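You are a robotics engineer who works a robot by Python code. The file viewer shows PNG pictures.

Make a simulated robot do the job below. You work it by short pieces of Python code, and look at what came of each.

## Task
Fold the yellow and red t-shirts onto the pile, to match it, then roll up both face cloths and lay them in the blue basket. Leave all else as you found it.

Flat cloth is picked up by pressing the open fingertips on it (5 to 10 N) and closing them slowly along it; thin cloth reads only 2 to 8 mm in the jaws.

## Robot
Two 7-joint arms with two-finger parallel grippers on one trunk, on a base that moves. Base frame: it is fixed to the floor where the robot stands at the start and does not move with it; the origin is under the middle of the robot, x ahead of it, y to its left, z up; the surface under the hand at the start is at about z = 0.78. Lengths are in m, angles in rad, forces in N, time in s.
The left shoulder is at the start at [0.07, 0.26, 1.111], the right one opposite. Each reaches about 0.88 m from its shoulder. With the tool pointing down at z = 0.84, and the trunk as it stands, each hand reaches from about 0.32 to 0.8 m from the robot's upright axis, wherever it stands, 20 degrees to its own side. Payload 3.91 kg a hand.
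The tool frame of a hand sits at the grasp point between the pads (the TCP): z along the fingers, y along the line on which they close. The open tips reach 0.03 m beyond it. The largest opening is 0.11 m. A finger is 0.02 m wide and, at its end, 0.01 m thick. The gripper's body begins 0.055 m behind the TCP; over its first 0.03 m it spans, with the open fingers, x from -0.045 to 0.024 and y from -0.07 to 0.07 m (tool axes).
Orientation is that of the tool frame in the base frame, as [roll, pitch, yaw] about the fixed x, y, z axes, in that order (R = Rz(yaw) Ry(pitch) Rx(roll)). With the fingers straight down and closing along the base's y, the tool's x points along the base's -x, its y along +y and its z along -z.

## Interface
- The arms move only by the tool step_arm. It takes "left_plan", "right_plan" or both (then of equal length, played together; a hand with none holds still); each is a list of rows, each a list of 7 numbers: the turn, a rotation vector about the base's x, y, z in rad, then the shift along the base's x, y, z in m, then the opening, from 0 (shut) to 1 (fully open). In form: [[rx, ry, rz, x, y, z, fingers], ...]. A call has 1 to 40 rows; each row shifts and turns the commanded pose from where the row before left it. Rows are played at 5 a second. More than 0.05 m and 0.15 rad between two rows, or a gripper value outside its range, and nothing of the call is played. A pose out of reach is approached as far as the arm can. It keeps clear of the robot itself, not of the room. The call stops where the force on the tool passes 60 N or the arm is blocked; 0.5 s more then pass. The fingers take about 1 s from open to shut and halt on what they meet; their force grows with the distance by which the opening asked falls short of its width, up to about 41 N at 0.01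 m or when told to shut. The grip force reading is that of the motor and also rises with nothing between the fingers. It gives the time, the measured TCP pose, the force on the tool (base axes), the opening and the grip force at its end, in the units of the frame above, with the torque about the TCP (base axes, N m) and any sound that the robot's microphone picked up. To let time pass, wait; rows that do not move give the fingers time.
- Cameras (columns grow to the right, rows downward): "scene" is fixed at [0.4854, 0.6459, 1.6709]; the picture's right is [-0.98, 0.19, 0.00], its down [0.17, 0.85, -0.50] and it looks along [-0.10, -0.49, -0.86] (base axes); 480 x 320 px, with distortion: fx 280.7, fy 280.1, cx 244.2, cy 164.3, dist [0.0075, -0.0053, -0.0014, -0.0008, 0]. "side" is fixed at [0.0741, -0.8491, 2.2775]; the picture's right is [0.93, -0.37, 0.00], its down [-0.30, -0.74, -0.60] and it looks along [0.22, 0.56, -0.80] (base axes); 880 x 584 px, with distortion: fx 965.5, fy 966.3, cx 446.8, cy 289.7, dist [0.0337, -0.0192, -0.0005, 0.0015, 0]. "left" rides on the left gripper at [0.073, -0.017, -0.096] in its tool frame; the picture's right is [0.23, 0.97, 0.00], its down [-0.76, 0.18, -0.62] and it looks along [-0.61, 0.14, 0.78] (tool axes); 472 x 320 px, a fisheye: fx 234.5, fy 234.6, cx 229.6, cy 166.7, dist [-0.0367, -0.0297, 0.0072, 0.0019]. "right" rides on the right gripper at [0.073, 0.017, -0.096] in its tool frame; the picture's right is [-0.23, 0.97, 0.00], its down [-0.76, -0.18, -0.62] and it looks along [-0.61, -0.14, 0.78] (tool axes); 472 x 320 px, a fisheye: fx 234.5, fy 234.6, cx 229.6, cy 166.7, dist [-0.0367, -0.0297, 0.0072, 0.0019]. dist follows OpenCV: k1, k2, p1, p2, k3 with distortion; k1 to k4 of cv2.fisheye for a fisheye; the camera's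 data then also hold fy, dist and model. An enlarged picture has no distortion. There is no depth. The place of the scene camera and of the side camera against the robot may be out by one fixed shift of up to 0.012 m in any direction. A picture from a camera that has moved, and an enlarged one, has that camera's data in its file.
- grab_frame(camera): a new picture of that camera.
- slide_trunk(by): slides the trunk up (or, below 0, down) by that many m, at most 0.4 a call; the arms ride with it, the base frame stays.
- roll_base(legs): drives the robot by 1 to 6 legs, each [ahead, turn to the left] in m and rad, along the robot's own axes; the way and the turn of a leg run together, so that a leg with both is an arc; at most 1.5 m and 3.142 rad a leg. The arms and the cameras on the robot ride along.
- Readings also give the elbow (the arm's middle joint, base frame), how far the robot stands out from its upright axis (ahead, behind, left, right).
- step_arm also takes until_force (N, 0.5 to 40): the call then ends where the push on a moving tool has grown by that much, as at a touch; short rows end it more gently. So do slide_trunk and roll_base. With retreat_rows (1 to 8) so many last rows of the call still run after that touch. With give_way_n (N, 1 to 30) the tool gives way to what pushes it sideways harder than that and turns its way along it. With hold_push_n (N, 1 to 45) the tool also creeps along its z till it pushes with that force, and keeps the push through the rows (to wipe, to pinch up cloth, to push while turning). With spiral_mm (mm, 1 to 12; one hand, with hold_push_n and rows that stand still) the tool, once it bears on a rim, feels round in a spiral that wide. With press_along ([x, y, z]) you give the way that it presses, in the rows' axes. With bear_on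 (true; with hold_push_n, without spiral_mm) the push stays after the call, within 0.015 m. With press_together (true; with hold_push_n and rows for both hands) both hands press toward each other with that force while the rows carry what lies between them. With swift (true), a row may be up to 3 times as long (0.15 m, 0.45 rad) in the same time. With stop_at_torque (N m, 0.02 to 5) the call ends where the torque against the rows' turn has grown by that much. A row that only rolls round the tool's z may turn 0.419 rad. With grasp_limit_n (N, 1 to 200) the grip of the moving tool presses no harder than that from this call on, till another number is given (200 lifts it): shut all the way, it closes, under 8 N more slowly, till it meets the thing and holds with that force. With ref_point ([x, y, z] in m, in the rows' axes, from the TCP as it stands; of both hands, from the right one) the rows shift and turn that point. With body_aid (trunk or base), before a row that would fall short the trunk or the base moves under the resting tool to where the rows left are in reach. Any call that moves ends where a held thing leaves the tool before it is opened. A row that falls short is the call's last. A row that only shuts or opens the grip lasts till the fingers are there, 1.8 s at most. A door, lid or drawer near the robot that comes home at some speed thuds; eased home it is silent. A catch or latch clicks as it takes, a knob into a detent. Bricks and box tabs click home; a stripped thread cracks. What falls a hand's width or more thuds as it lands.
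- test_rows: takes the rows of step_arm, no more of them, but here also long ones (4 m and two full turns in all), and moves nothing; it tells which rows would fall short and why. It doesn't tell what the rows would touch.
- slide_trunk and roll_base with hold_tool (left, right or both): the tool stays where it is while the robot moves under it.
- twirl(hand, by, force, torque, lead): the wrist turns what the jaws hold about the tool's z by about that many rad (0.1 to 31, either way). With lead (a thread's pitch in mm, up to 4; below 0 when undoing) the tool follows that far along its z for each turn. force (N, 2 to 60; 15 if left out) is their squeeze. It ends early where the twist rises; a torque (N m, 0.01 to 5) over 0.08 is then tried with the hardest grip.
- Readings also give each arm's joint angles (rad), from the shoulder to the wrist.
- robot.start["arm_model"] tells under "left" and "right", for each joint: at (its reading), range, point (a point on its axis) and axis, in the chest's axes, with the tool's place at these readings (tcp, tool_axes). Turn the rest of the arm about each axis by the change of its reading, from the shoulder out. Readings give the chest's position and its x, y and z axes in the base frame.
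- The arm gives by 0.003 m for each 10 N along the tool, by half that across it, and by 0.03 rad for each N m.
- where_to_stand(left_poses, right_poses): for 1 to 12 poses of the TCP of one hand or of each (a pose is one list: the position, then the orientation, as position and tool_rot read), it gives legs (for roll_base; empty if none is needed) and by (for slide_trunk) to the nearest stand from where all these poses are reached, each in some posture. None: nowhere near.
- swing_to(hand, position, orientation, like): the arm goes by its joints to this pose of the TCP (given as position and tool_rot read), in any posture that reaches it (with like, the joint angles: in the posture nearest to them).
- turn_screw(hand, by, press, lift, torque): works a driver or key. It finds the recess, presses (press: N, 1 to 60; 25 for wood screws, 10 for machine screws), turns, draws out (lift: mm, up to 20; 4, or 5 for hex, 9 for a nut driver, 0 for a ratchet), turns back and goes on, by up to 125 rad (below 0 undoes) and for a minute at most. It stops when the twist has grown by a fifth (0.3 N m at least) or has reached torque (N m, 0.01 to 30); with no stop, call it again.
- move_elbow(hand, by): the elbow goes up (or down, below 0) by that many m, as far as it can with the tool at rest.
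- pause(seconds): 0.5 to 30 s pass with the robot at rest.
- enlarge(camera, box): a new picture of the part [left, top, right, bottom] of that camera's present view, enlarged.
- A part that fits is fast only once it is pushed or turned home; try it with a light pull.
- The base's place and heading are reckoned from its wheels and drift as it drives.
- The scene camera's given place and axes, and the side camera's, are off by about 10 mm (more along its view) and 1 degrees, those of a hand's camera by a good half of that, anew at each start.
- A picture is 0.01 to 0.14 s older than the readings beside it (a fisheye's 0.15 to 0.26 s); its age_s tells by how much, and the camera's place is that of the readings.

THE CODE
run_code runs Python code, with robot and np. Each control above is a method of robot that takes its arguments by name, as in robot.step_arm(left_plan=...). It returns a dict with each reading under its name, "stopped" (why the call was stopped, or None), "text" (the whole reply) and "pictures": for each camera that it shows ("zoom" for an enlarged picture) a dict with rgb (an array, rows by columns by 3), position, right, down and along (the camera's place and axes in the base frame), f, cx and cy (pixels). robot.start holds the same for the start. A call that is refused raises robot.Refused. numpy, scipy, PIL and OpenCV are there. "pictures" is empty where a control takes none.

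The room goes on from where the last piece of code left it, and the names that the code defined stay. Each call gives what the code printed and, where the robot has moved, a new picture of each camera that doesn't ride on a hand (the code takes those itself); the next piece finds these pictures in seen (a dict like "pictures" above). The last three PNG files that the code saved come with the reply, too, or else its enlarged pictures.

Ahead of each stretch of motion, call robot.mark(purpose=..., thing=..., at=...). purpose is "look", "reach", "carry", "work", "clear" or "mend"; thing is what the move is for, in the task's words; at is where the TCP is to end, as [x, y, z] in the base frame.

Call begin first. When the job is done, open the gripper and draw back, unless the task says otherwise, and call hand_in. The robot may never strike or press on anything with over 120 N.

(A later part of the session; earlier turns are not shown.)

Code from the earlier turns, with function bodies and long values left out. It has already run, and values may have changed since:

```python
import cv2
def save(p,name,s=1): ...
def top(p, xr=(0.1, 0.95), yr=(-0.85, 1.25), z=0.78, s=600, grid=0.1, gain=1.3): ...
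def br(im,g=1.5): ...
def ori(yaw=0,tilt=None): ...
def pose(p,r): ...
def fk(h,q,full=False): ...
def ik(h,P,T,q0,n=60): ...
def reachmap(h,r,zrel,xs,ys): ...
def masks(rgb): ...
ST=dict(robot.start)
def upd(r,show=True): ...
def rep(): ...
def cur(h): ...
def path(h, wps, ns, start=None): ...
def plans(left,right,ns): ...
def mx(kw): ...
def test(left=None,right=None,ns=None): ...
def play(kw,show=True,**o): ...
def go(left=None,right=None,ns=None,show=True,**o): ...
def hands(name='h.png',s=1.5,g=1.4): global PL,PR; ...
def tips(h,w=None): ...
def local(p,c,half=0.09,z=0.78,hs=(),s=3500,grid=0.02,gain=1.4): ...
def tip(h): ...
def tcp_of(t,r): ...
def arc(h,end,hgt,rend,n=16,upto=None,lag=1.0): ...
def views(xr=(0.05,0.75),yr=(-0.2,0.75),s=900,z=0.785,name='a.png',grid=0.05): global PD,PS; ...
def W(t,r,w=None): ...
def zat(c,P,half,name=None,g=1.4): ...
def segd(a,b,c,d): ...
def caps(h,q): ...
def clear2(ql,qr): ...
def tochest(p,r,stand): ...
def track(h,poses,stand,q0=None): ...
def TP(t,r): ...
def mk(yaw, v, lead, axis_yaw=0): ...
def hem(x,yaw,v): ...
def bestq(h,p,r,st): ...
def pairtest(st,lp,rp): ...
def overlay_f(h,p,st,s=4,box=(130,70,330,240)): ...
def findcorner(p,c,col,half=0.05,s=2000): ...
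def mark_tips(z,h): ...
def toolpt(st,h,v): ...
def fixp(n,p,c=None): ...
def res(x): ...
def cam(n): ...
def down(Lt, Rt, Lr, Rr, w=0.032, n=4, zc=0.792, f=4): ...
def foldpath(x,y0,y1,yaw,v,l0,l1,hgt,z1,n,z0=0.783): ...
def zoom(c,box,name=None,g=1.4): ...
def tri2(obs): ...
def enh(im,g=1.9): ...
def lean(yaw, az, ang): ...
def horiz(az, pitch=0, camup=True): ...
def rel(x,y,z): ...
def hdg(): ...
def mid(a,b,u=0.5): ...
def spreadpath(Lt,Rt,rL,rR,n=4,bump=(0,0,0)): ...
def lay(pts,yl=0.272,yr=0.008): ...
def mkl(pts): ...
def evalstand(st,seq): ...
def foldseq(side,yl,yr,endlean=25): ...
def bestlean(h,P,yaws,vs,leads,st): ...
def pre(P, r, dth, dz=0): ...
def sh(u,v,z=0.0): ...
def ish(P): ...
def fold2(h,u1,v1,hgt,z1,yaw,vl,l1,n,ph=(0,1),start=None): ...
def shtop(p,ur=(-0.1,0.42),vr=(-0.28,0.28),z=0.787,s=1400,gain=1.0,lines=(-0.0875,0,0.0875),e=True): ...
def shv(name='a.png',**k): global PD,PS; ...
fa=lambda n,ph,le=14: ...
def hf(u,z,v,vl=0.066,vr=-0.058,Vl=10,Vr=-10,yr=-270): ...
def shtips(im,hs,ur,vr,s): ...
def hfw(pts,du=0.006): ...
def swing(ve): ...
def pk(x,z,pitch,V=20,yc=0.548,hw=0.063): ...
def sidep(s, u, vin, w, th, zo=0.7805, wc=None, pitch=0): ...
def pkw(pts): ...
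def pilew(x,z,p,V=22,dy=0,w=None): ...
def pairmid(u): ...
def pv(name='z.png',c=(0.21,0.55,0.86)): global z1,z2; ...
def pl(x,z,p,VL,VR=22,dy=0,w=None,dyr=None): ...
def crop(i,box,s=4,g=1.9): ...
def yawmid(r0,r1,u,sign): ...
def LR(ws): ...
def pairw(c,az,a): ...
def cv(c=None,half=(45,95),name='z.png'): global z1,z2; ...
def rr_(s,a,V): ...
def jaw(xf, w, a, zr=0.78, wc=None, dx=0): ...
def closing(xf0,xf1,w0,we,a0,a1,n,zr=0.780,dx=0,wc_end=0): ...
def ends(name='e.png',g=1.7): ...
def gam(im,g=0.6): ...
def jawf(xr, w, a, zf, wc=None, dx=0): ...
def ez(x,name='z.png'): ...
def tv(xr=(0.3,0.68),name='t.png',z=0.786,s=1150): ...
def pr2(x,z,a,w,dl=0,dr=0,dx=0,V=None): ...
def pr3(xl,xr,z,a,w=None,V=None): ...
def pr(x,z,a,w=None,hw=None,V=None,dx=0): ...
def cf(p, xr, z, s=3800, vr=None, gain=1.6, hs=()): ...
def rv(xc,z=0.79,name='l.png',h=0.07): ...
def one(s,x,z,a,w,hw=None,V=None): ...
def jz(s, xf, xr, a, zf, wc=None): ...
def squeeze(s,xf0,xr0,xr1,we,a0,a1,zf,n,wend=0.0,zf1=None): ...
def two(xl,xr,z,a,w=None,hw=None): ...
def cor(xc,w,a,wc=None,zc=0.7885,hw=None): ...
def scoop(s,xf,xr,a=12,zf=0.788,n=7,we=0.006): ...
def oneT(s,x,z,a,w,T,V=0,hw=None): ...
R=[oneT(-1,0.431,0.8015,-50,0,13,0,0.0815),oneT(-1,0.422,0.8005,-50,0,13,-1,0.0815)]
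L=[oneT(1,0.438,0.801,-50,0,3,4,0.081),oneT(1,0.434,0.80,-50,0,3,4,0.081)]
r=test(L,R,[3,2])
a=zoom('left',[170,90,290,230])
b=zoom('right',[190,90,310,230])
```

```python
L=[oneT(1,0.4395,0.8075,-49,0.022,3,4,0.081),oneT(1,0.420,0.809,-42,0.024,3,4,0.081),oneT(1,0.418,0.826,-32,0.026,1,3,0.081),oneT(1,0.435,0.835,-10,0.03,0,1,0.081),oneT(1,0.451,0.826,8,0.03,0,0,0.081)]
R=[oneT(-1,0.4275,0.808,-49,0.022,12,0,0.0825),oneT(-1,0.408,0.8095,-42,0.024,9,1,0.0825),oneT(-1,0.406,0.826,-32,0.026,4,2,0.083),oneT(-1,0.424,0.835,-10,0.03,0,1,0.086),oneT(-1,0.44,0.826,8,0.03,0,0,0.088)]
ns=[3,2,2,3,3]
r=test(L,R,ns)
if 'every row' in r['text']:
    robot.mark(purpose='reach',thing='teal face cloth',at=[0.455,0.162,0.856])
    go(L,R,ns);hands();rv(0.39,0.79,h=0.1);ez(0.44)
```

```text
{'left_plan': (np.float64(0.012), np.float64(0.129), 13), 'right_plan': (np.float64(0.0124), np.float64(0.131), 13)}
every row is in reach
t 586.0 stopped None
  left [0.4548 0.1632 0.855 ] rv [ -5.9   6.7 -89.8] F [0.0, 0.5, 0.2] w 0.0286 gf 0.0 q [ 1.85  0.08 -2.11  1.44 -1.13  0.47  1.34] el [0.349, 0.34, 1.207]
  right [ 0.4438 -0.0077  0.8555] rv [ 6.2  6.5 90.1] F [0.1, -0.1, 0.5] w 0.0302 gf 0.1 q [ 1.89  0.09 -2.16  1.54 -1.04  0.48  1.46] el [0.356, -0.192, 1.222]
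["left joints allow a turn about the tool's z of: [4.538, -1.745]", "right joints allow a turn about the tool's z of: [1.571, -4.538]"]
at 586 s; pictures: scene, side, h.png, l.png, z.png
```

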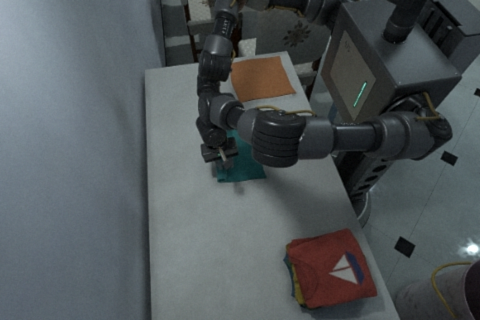

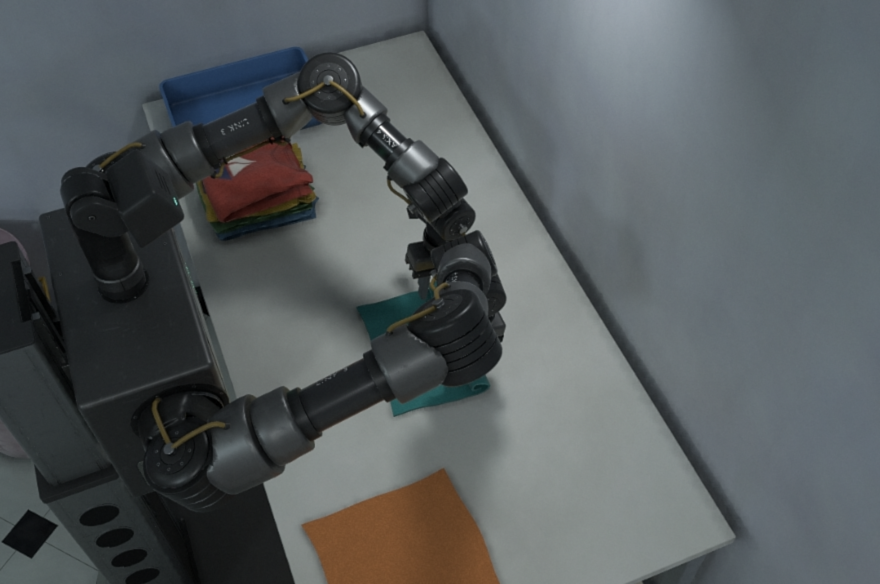

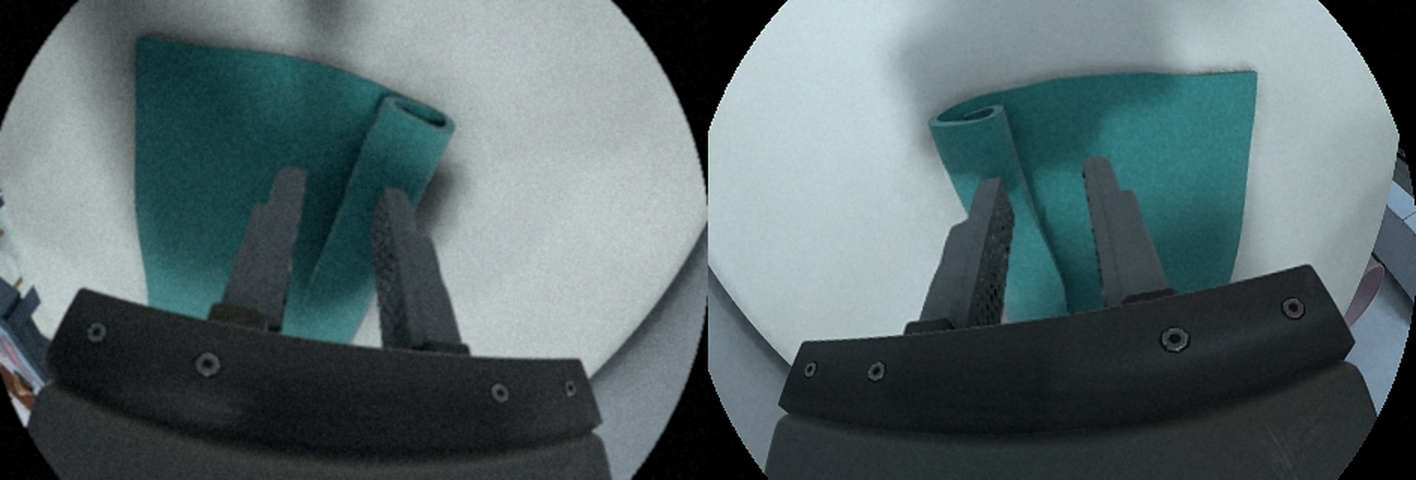

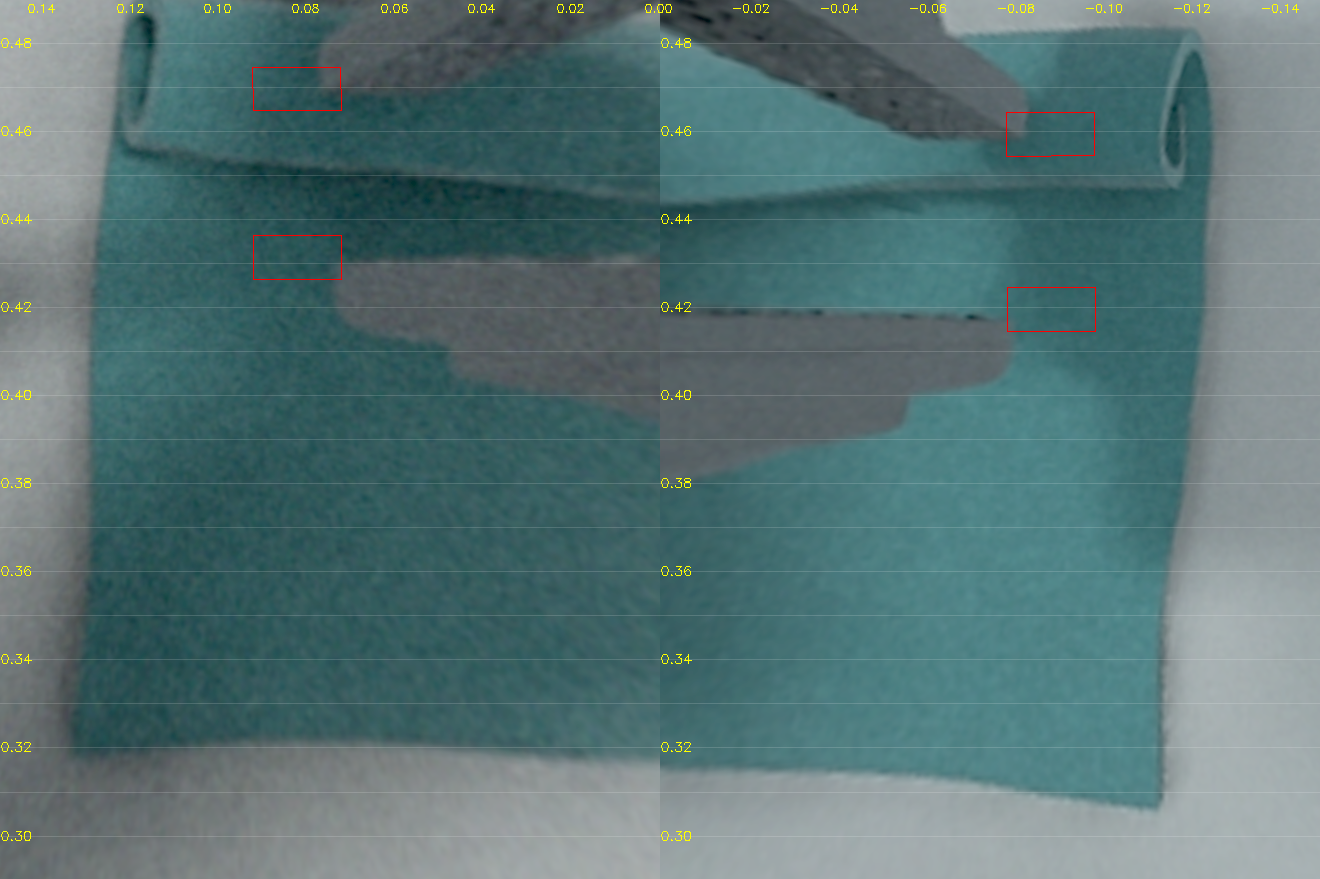

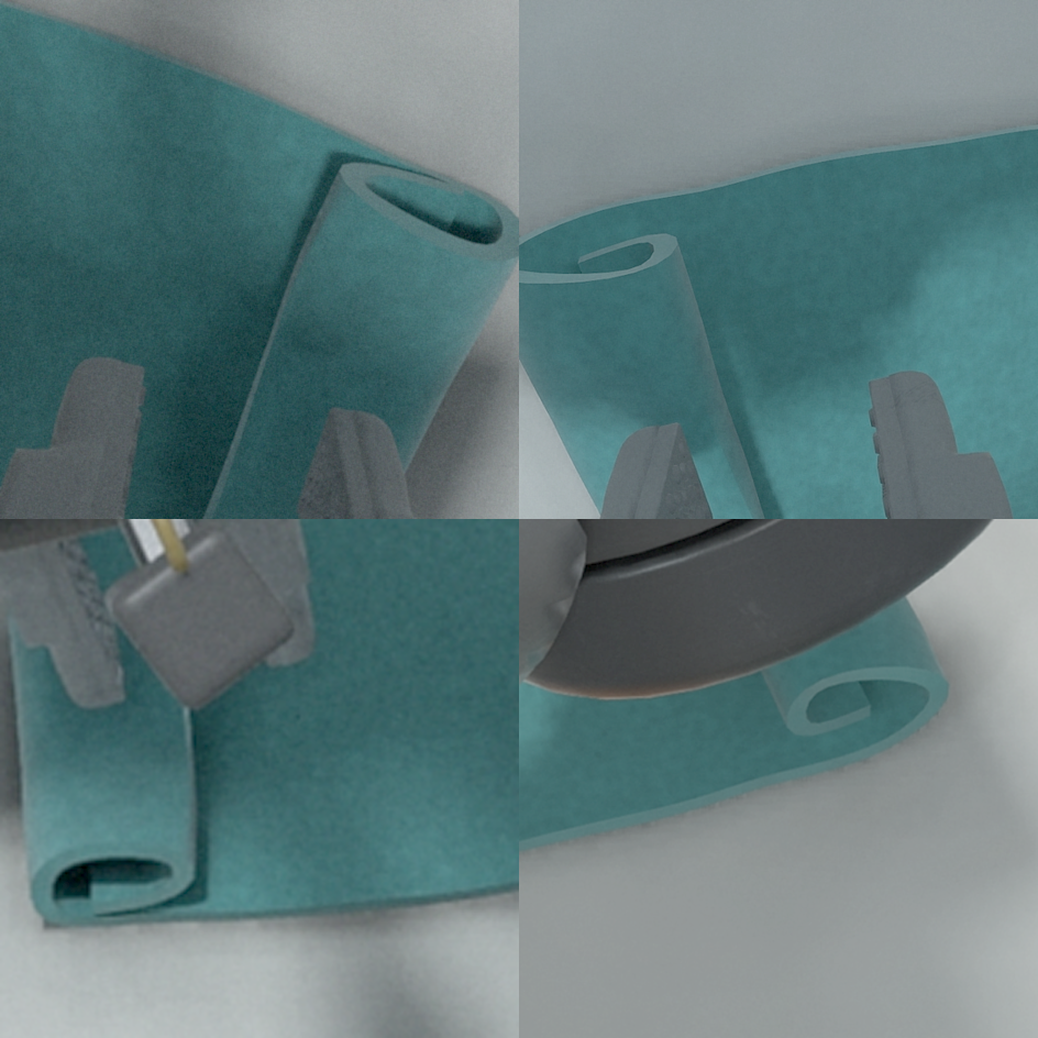

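```python
def rear(s,xr,zr,a,w,hw=None):
    t=np.radians(a);return one(s,xr-w/2*np.cos(t),zr+w/2*np.sin(t),a,w,hw,V=0)
def scrub(xl,xr,a0,a1,n,adv=0.013,z0=0.785,dz=0.012,w=0.055,hl=0.08,hr=0.08):
    L=[];R=[]
    for i in range(n):
        a=a0+(a1-a0)*(i+0.5)/n;b=a0+(a1-a0)*(i+1)/n;up=adv-dz*np.tan(np.radians(a))
        L+=[rear(1,xl-adv*i-up,z0+dz,a,w,hl),rear(1,xl-adv*(i+1),z0,b,w,hl)]
        R+=[rear(-1,xr-adv*i-up,z0+dz,a,w,hr),rear(-1,xr-adv*(i+1),z0,b,w,hr)]
    return L,R
YC=0.082
L=[rear(1,0.497,0.81,12,0.055,0.079),rear(1,0.494,0.786,13,0.055,0.079),rear(1,0.484,0.785,14,0.055,0.079)]
R=[rear(-1,0.491,0.81,12,0.055,0.079),rear(-1,0.488,0.786,13,0.055,0.079),rear(-1,0.478,0.785,14,0.055,0.079)]
l,r_=scrub(0.484,0.478,14,18,3,hl=0.079,hr=0.079);L+=l;R+=r_
ns=[3,3,1]+[2]*6
r=test(L,R,ns)
if 'every row' in r['text']:
    robot.mark(purpose='work',thing='teal face cloth',at=[0.428,0.161,0.822])
    go(L,R,ns);hands();rv(0.39,0.79,h=0.1);ez(0.43)
```

```text
{'left_plan': (np.float64(0.0108), np.float64(0.023), 19), 'right_plan': (np.float64(0.0141), np.float64(0.023), 19)}
every row is in reach
t 590.2 stopped None
  left [0.4287 0.1619 0.8213] rv [-14.3  13.6 -89. ] F [0.3, 0.5, 0.0] w 0.0553 gf 0.1 q [ 1.77  0.05 -2.14  1.38 -1.13  0.6   1.3 ] el [0.356, 0.332, 1.177]
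  right [0.4219 0.0038 0.8219] rv [14.2 14.  89.1] F [0.5, 0.5, 0.9] w 0.0553 gf 0.0 q [ 1.8   0.04 -2.18  1.44 -1.05  0.61  1.4 ] el [0.364, -0.174, 1.187]
["left joints allow a turn about the tool's z of: [4.538, -1.745]", "right joints allow a turn about the tool's z of: [1.745, -4.538]"]
at 590 s; pictures: scene, side, h.png, l.png, z.png
```

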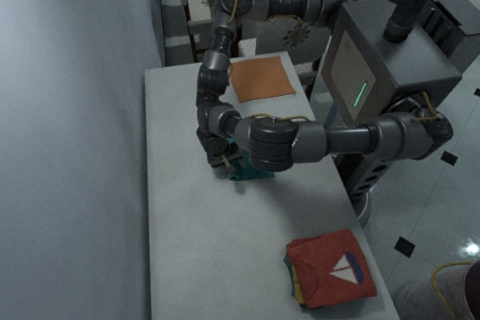

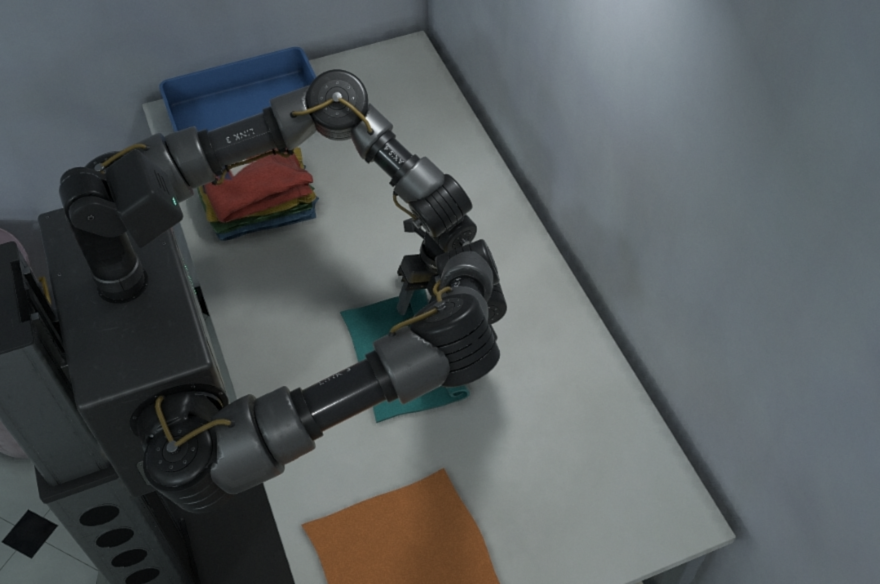

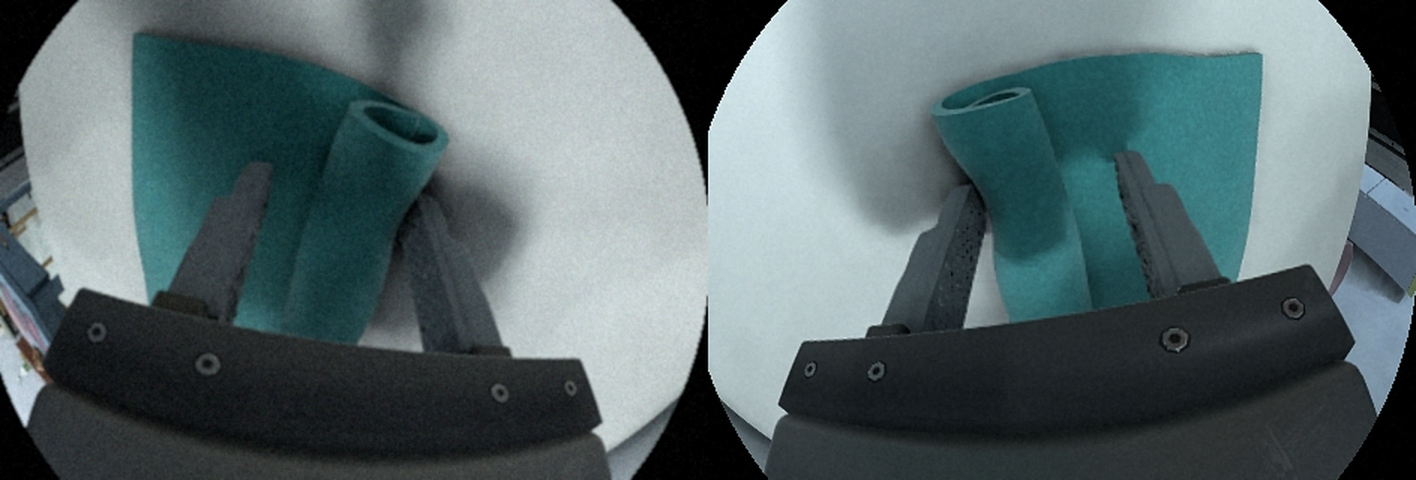

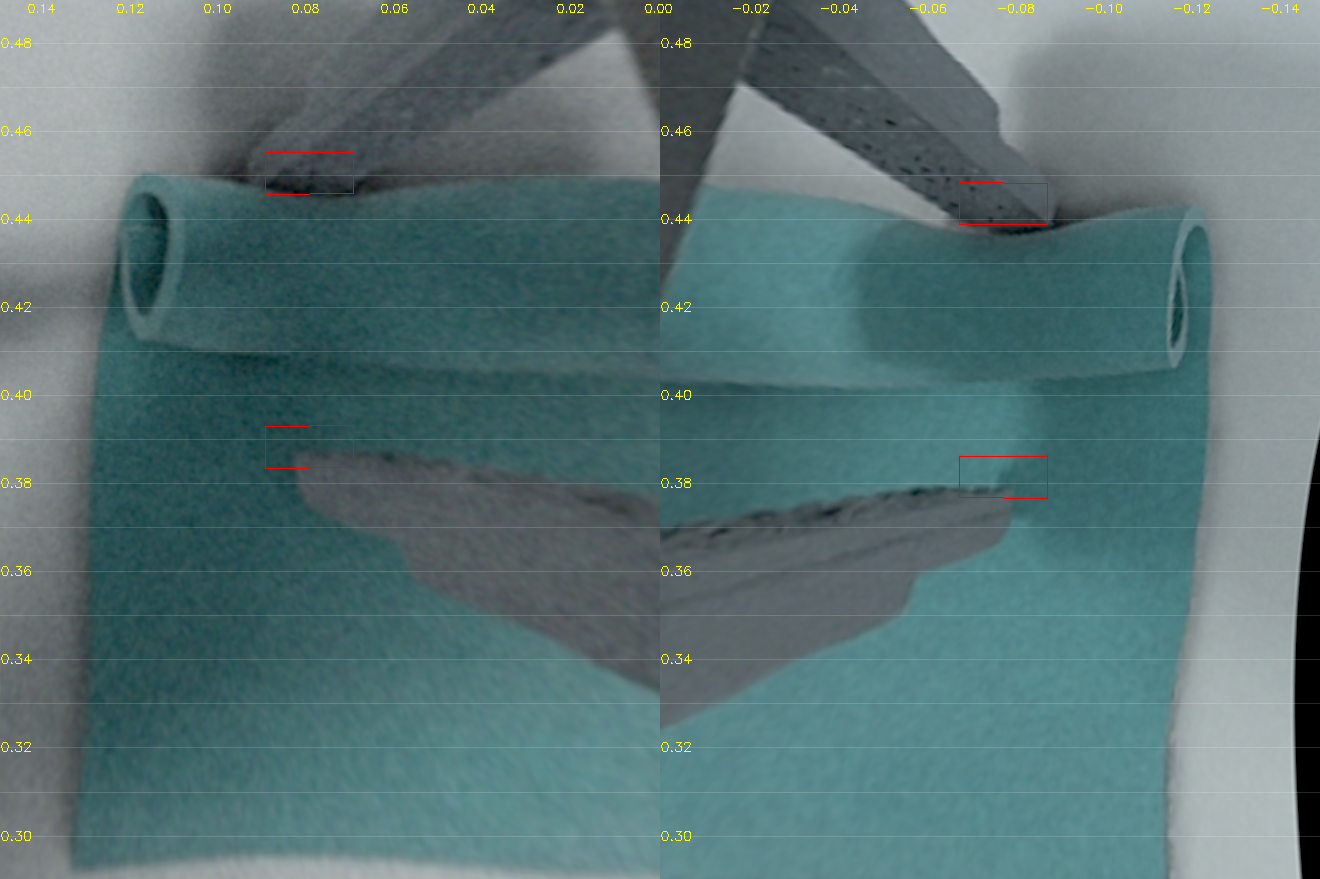

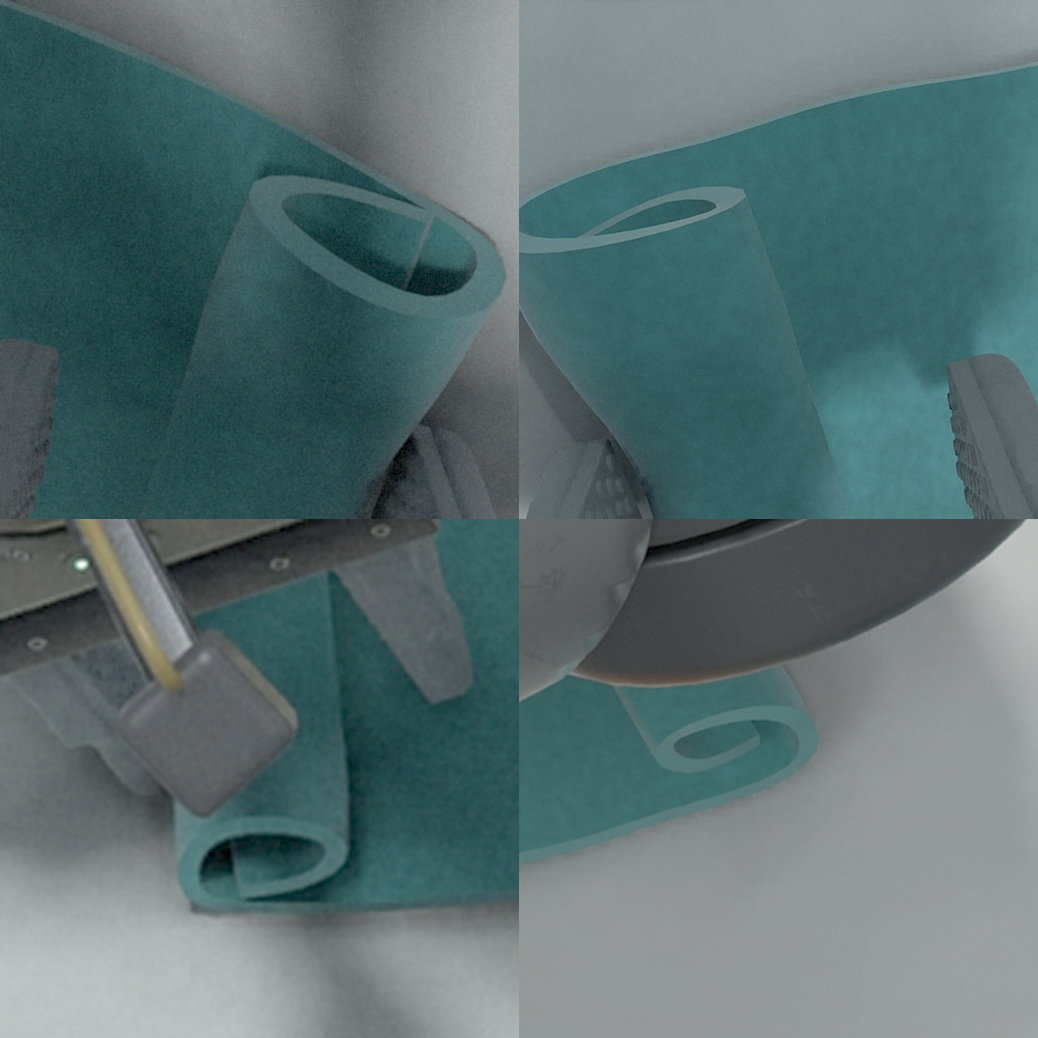

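```python
HW=0.084
ws=[jaw(0.418,0.034,16,0.797,dx=0.004),jaw(0.424,0.027,12,0.793,dx=0.004),jaw(0.424,0.027,10,0.7812,dx=0.004)]+closing(0.424,0.4255,0.027,0.007,10,15,7,zr=0.7815,dx=0.004)
L,R=LR(ws);ns=[3,1,2]+[1]*7
r=test(L,R,ns)
if 'every row' in r['text']:
    robot.mark(purpose='work',thing='teal face cloth',at=[0.44,0.166,0.814])
    go(L,R,ns);hands();rv(0.42,0.79);ez(0.43)
```

```text
{'left_plan': (np.float64(0.0122), np.float64(0.07), 13), 'right_plan': (np.float64(0.0117), np.float64(0.07), 13)}
every row is in reach
t 598.0 stopped None
  left [0.44   0.164  0.8175] rv [-11.8  11.6 -89.5] F [1.6, -2.0, 6.3] w 0.0077 gf 14.5 q [ 1.76  0.05 -2.14  1.36 -1.13  0.55  1.28] el [0.356, 0.332, 1.175]
  right [ 0.4335 -0.0017  0.8189] rv [11.4 11.5 89.7] F [2.9, -0.1, 11.0] w 0.0086 gf 20.6 q [ 1.81  0.04 -2.22  1.44 -1.01  0.57  1.41] el [0.363, -0.175, 1.191]
["left joints allow a turn about the tool's z of: [4.538, -1.745]", "right joints allow a turn about the tool's z of: [1.745, -4.538]"]
at 598 s; pictures: scene, side, h.png, l.png, z.png
```

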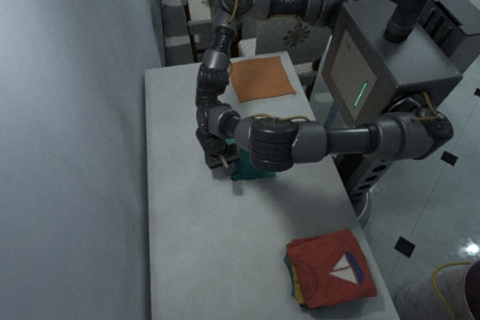

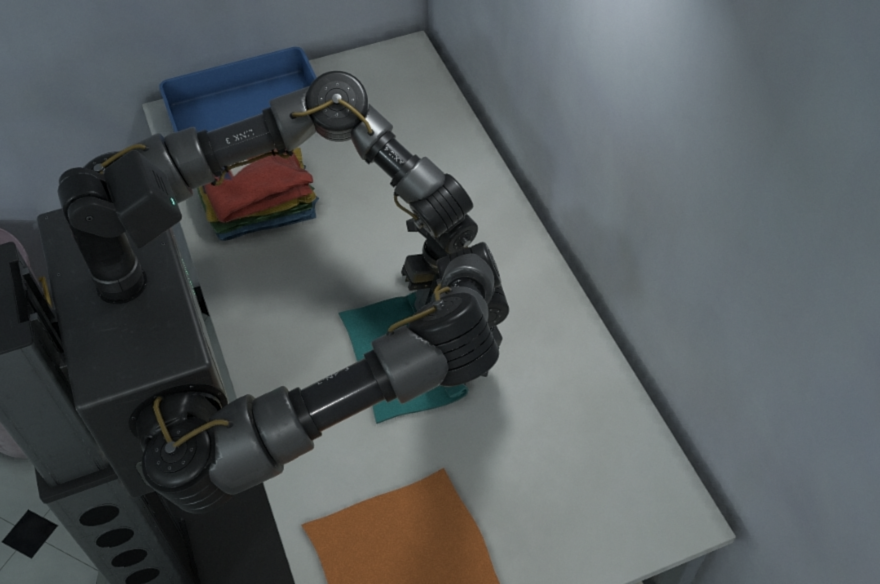

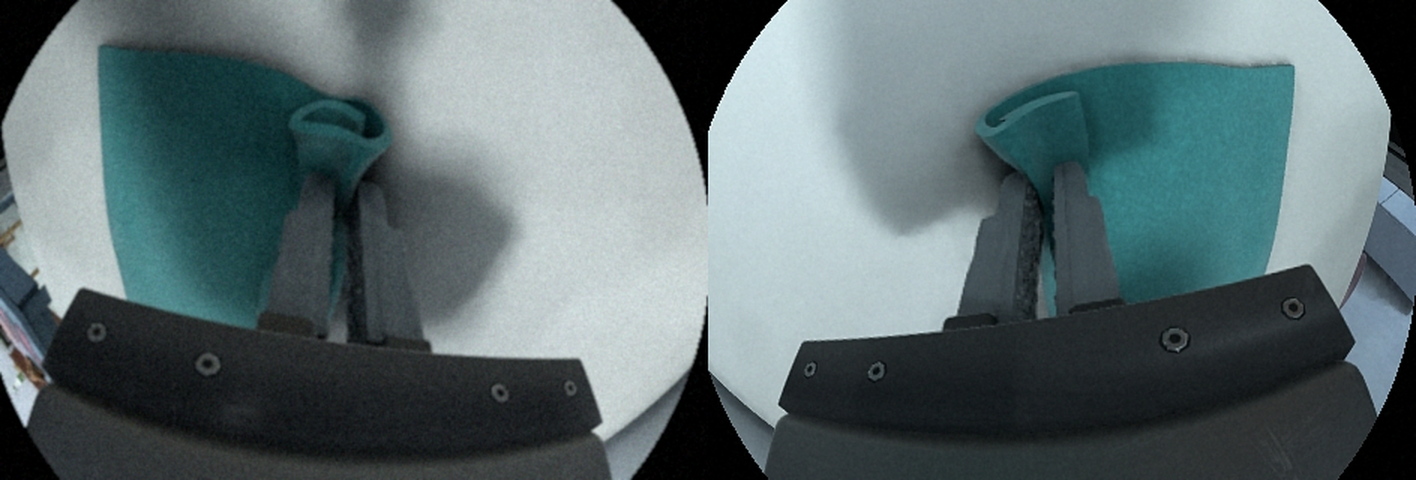

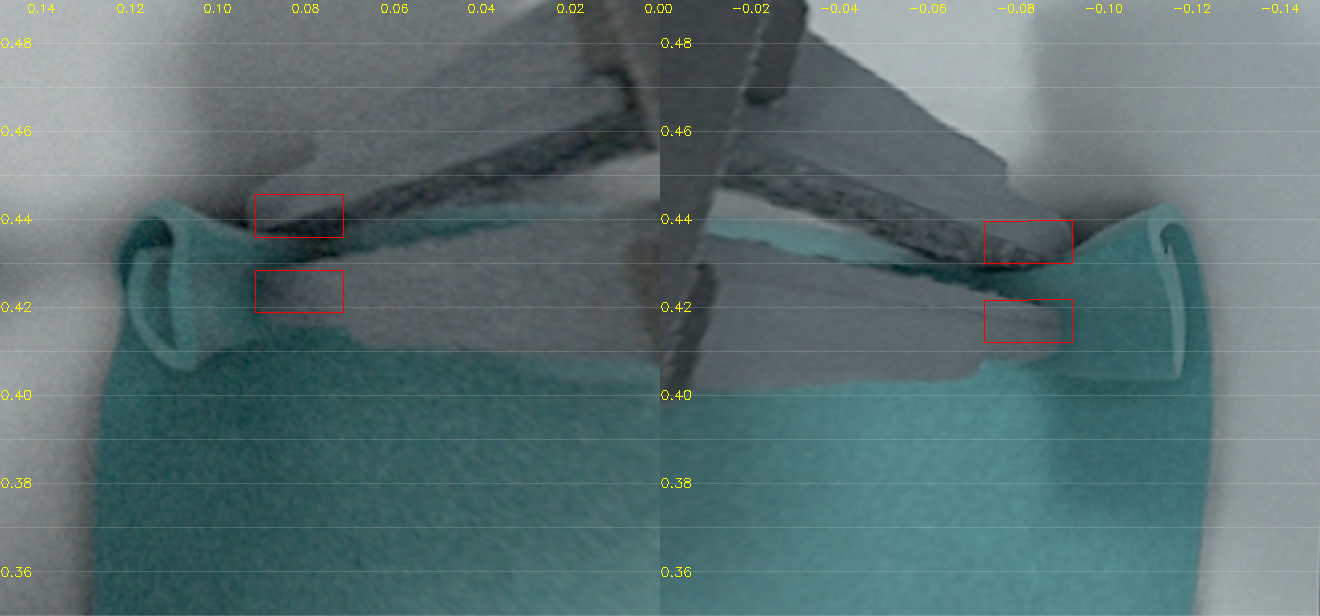

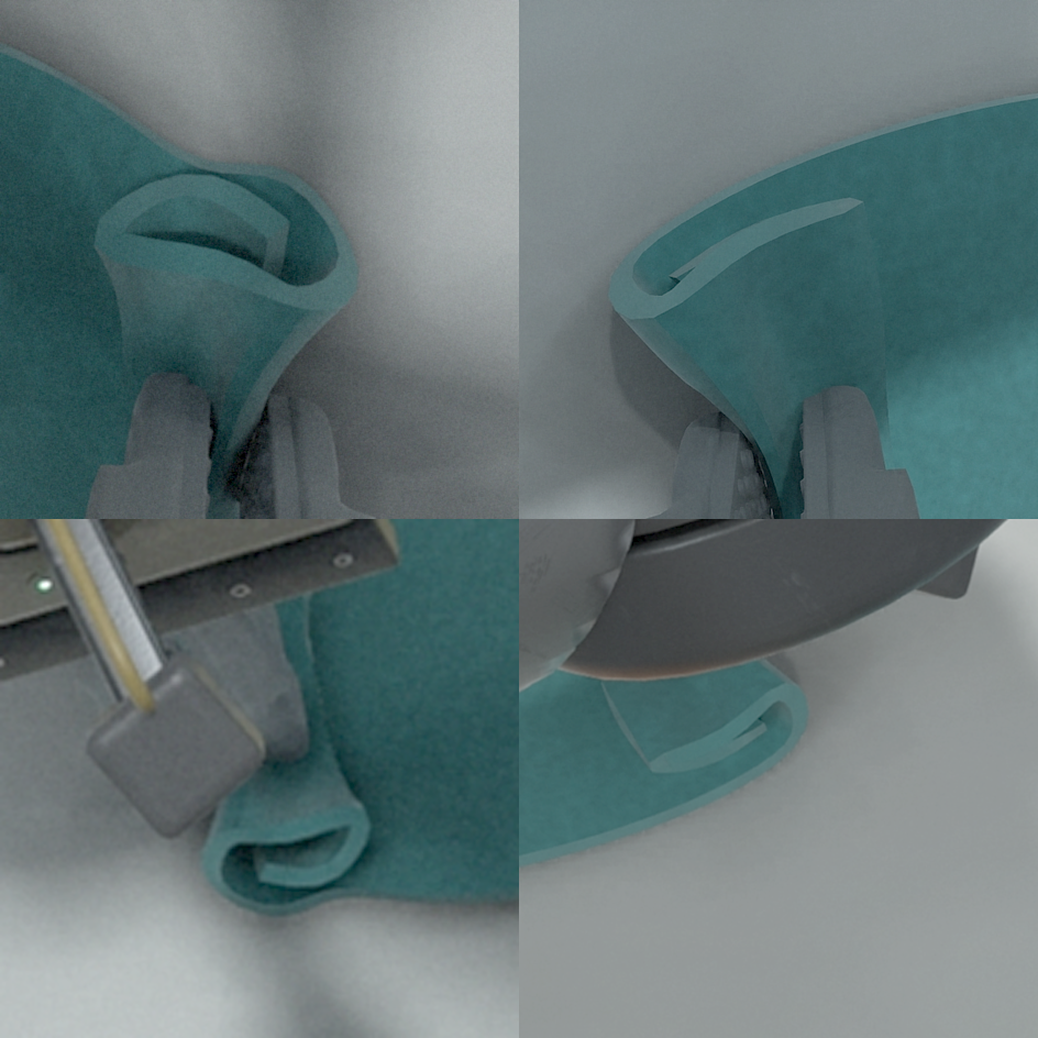

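```python
def comp(ws,h):
    # the commanded pose lies below the measured one by the arm's give
    d=np.array([0,0,max(0,ST[h+'_wrist_force'][2]-0.5)*0.00035]);return [(w[0]+d,w[1],w[2]) for w in ws]
VV=4
P=[(0.438,0.805,14),(0.457,0.82,8),(0.474,0.823,-10),(0.472,0.819,-30),(0.464,0.815,-51)]
L,R=LR([pr(x,z,a,0,dx=0.003) for x,z,a in P]);L=comp(L,'left');R=comp(R,'right');ns=[2,2,3,3,3]
r=test(L,R,ns)
if 'every row' in r['text']:
    robot.mark(purpose='work',thing='teal face cloth',at=[0.444,0.168,0.834])
    go(L,R,ns);hands();cv([0.44,0.08,0.80],(36,80),'c.png');ez(0.465)
```

```text
{'left_plan': (np.float64(0.0126), np.float64(0.122), 13), 'right_plan': (np.float64(0.0127), np.float64(0.122), 13)}
every row is in reach
t 601.1 stopped None
  left [0.4427 0.17   0.8327] rv [ 36.8 -42.6 -85. ] F [-0.4, 0.1, 0.5] w 0.0059 gf 7.4 q [ 1.8  -0.03 -2.32  2.12 -1.25 -0.97  2.22] el [0.353, 0.302, 1.186]
  right [ 0.4361 -0.0043  0.8335] rv [-36.7 -42.5  85.3] F [0.3, -1.3, -0.9] w 0.0065 gf 12.1 q [ 1.84 -0.14 -2.37  2.13 -1.29 -0.91  2.4 ] el [0.353, -0.107, 1.196]
["left joints allow a turn about the tool's z of: [5.236, -0.873]", "right joints allow a turn about the tool's z of: [0.524, -5.411]"]
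at 601 s; pictures: scene, side, h.png, c.png, z.png
```

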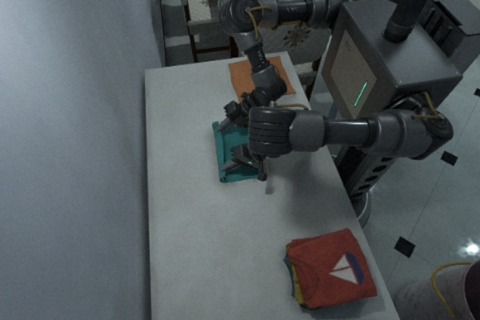

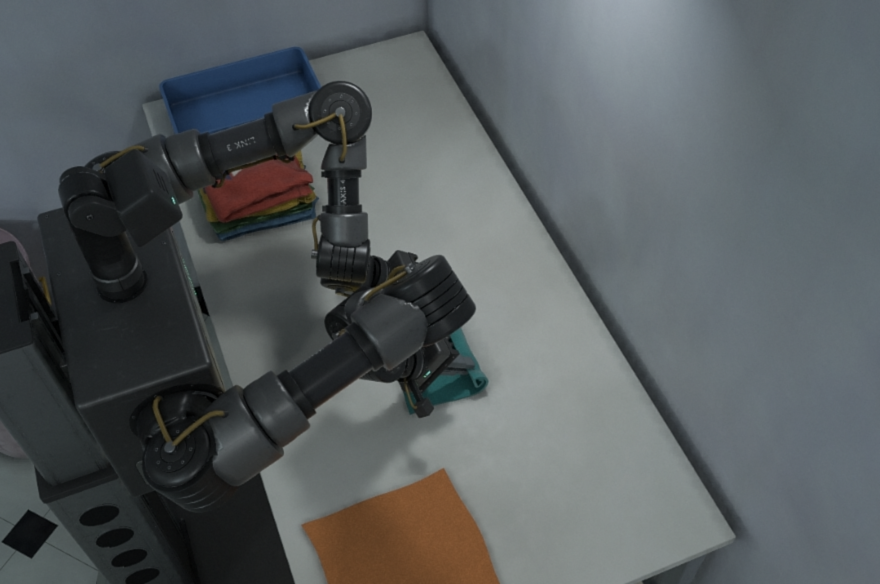

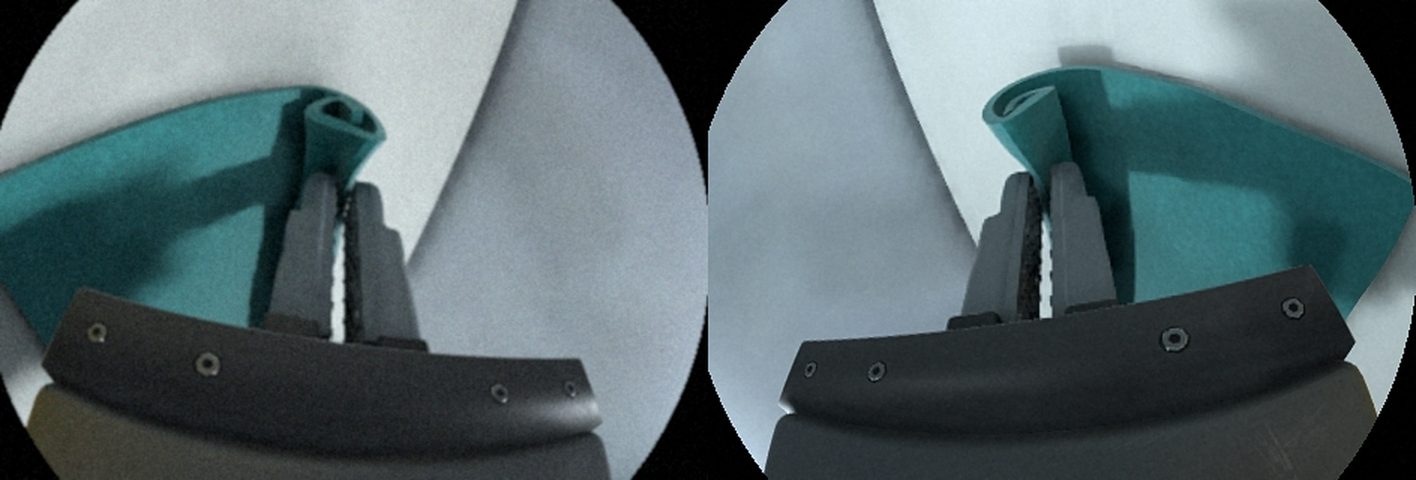

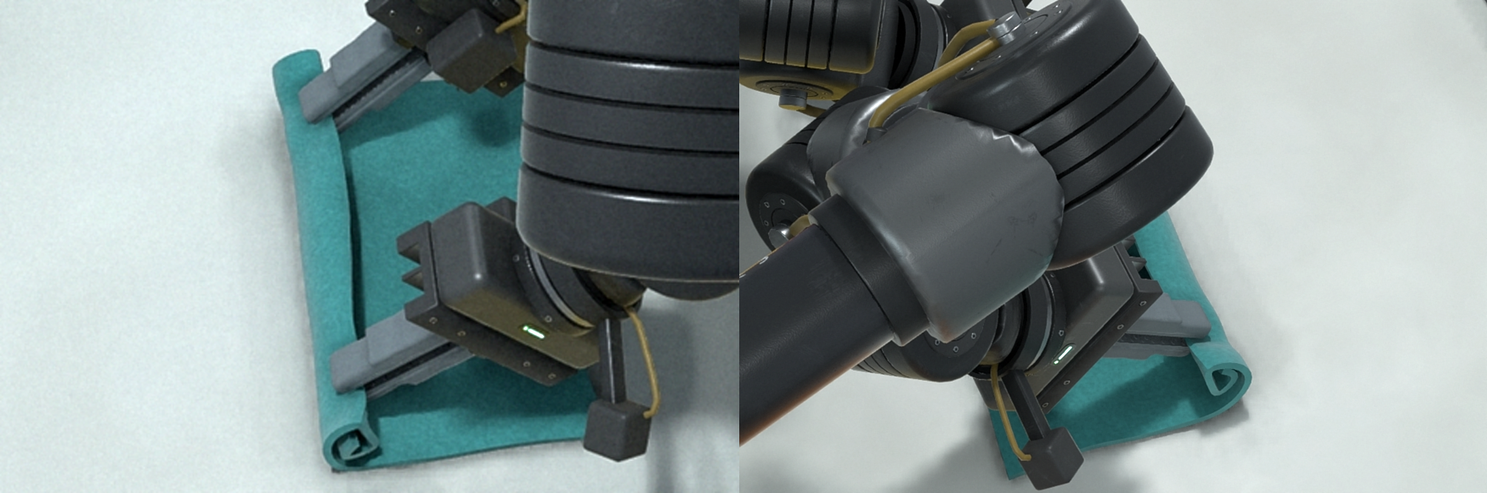

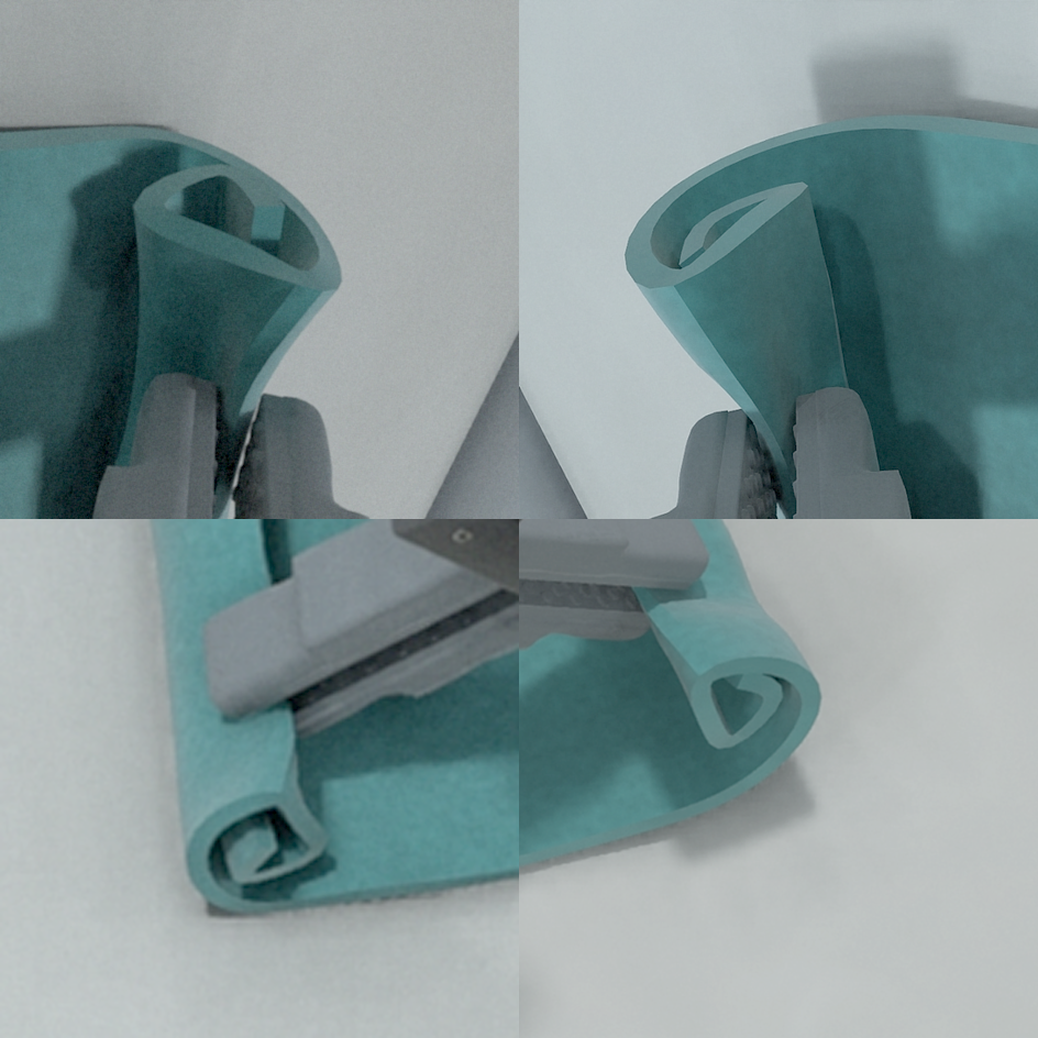

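```python
P=[(0.461,0.807,-51),(0.453,0.802,-51),(0.443,0.800,-51)]
L,R=LR([pr(x,z,a,0,dx=0.003) for x,z,a in P]);ns=[2,2,2]
r=test(L,R,ns)
if 'every row' in r['text']:
    robot.mark(purpose='work',thing='teal face cloth',at=[0.423,0.168,0.819])
    go(L,R,ns);hands();cv([0.44,0.08,0.80],(36,80),'c.png');ez(0.45)
```

```text
{'left_plan': (np.float64(0.0053), np.float64(0.003), 6), 'right_plan': (np.float64(0.0053), np.float64(0.004), 6)}
every row is in reach
t 603.0 stopped None
  left [0.4229 0.1669 0.8189] rv [ 37.5 -42.7 -85.1] F [0.2, 0.4, 1.3] w 0.0059 gf 8.0 q [ 1.78 -0.14 -2.39  2.15 -1.36 -0.99  2.45] el [0.35, 0.262, 1.175]
  right [ 0.4178 -0.0046  0.8192] rv [-37.2 -42.8  85.1] F [1.1, -1.0, -0.4] w 0.0067 gf 12.6 q [ 1.8  -0.23 -2.42  2.16 -1.41 -0.93  2.61] el [0.348, -0.076, 1.178]
["left joints allow a turn about the tool's z of: [0.0, -0.524]", "right joints allow a turn about the tool's z of: [0.0, -5.585]"]
at 603 s; pictures: scene, side, h.png, c.png, z.png
```

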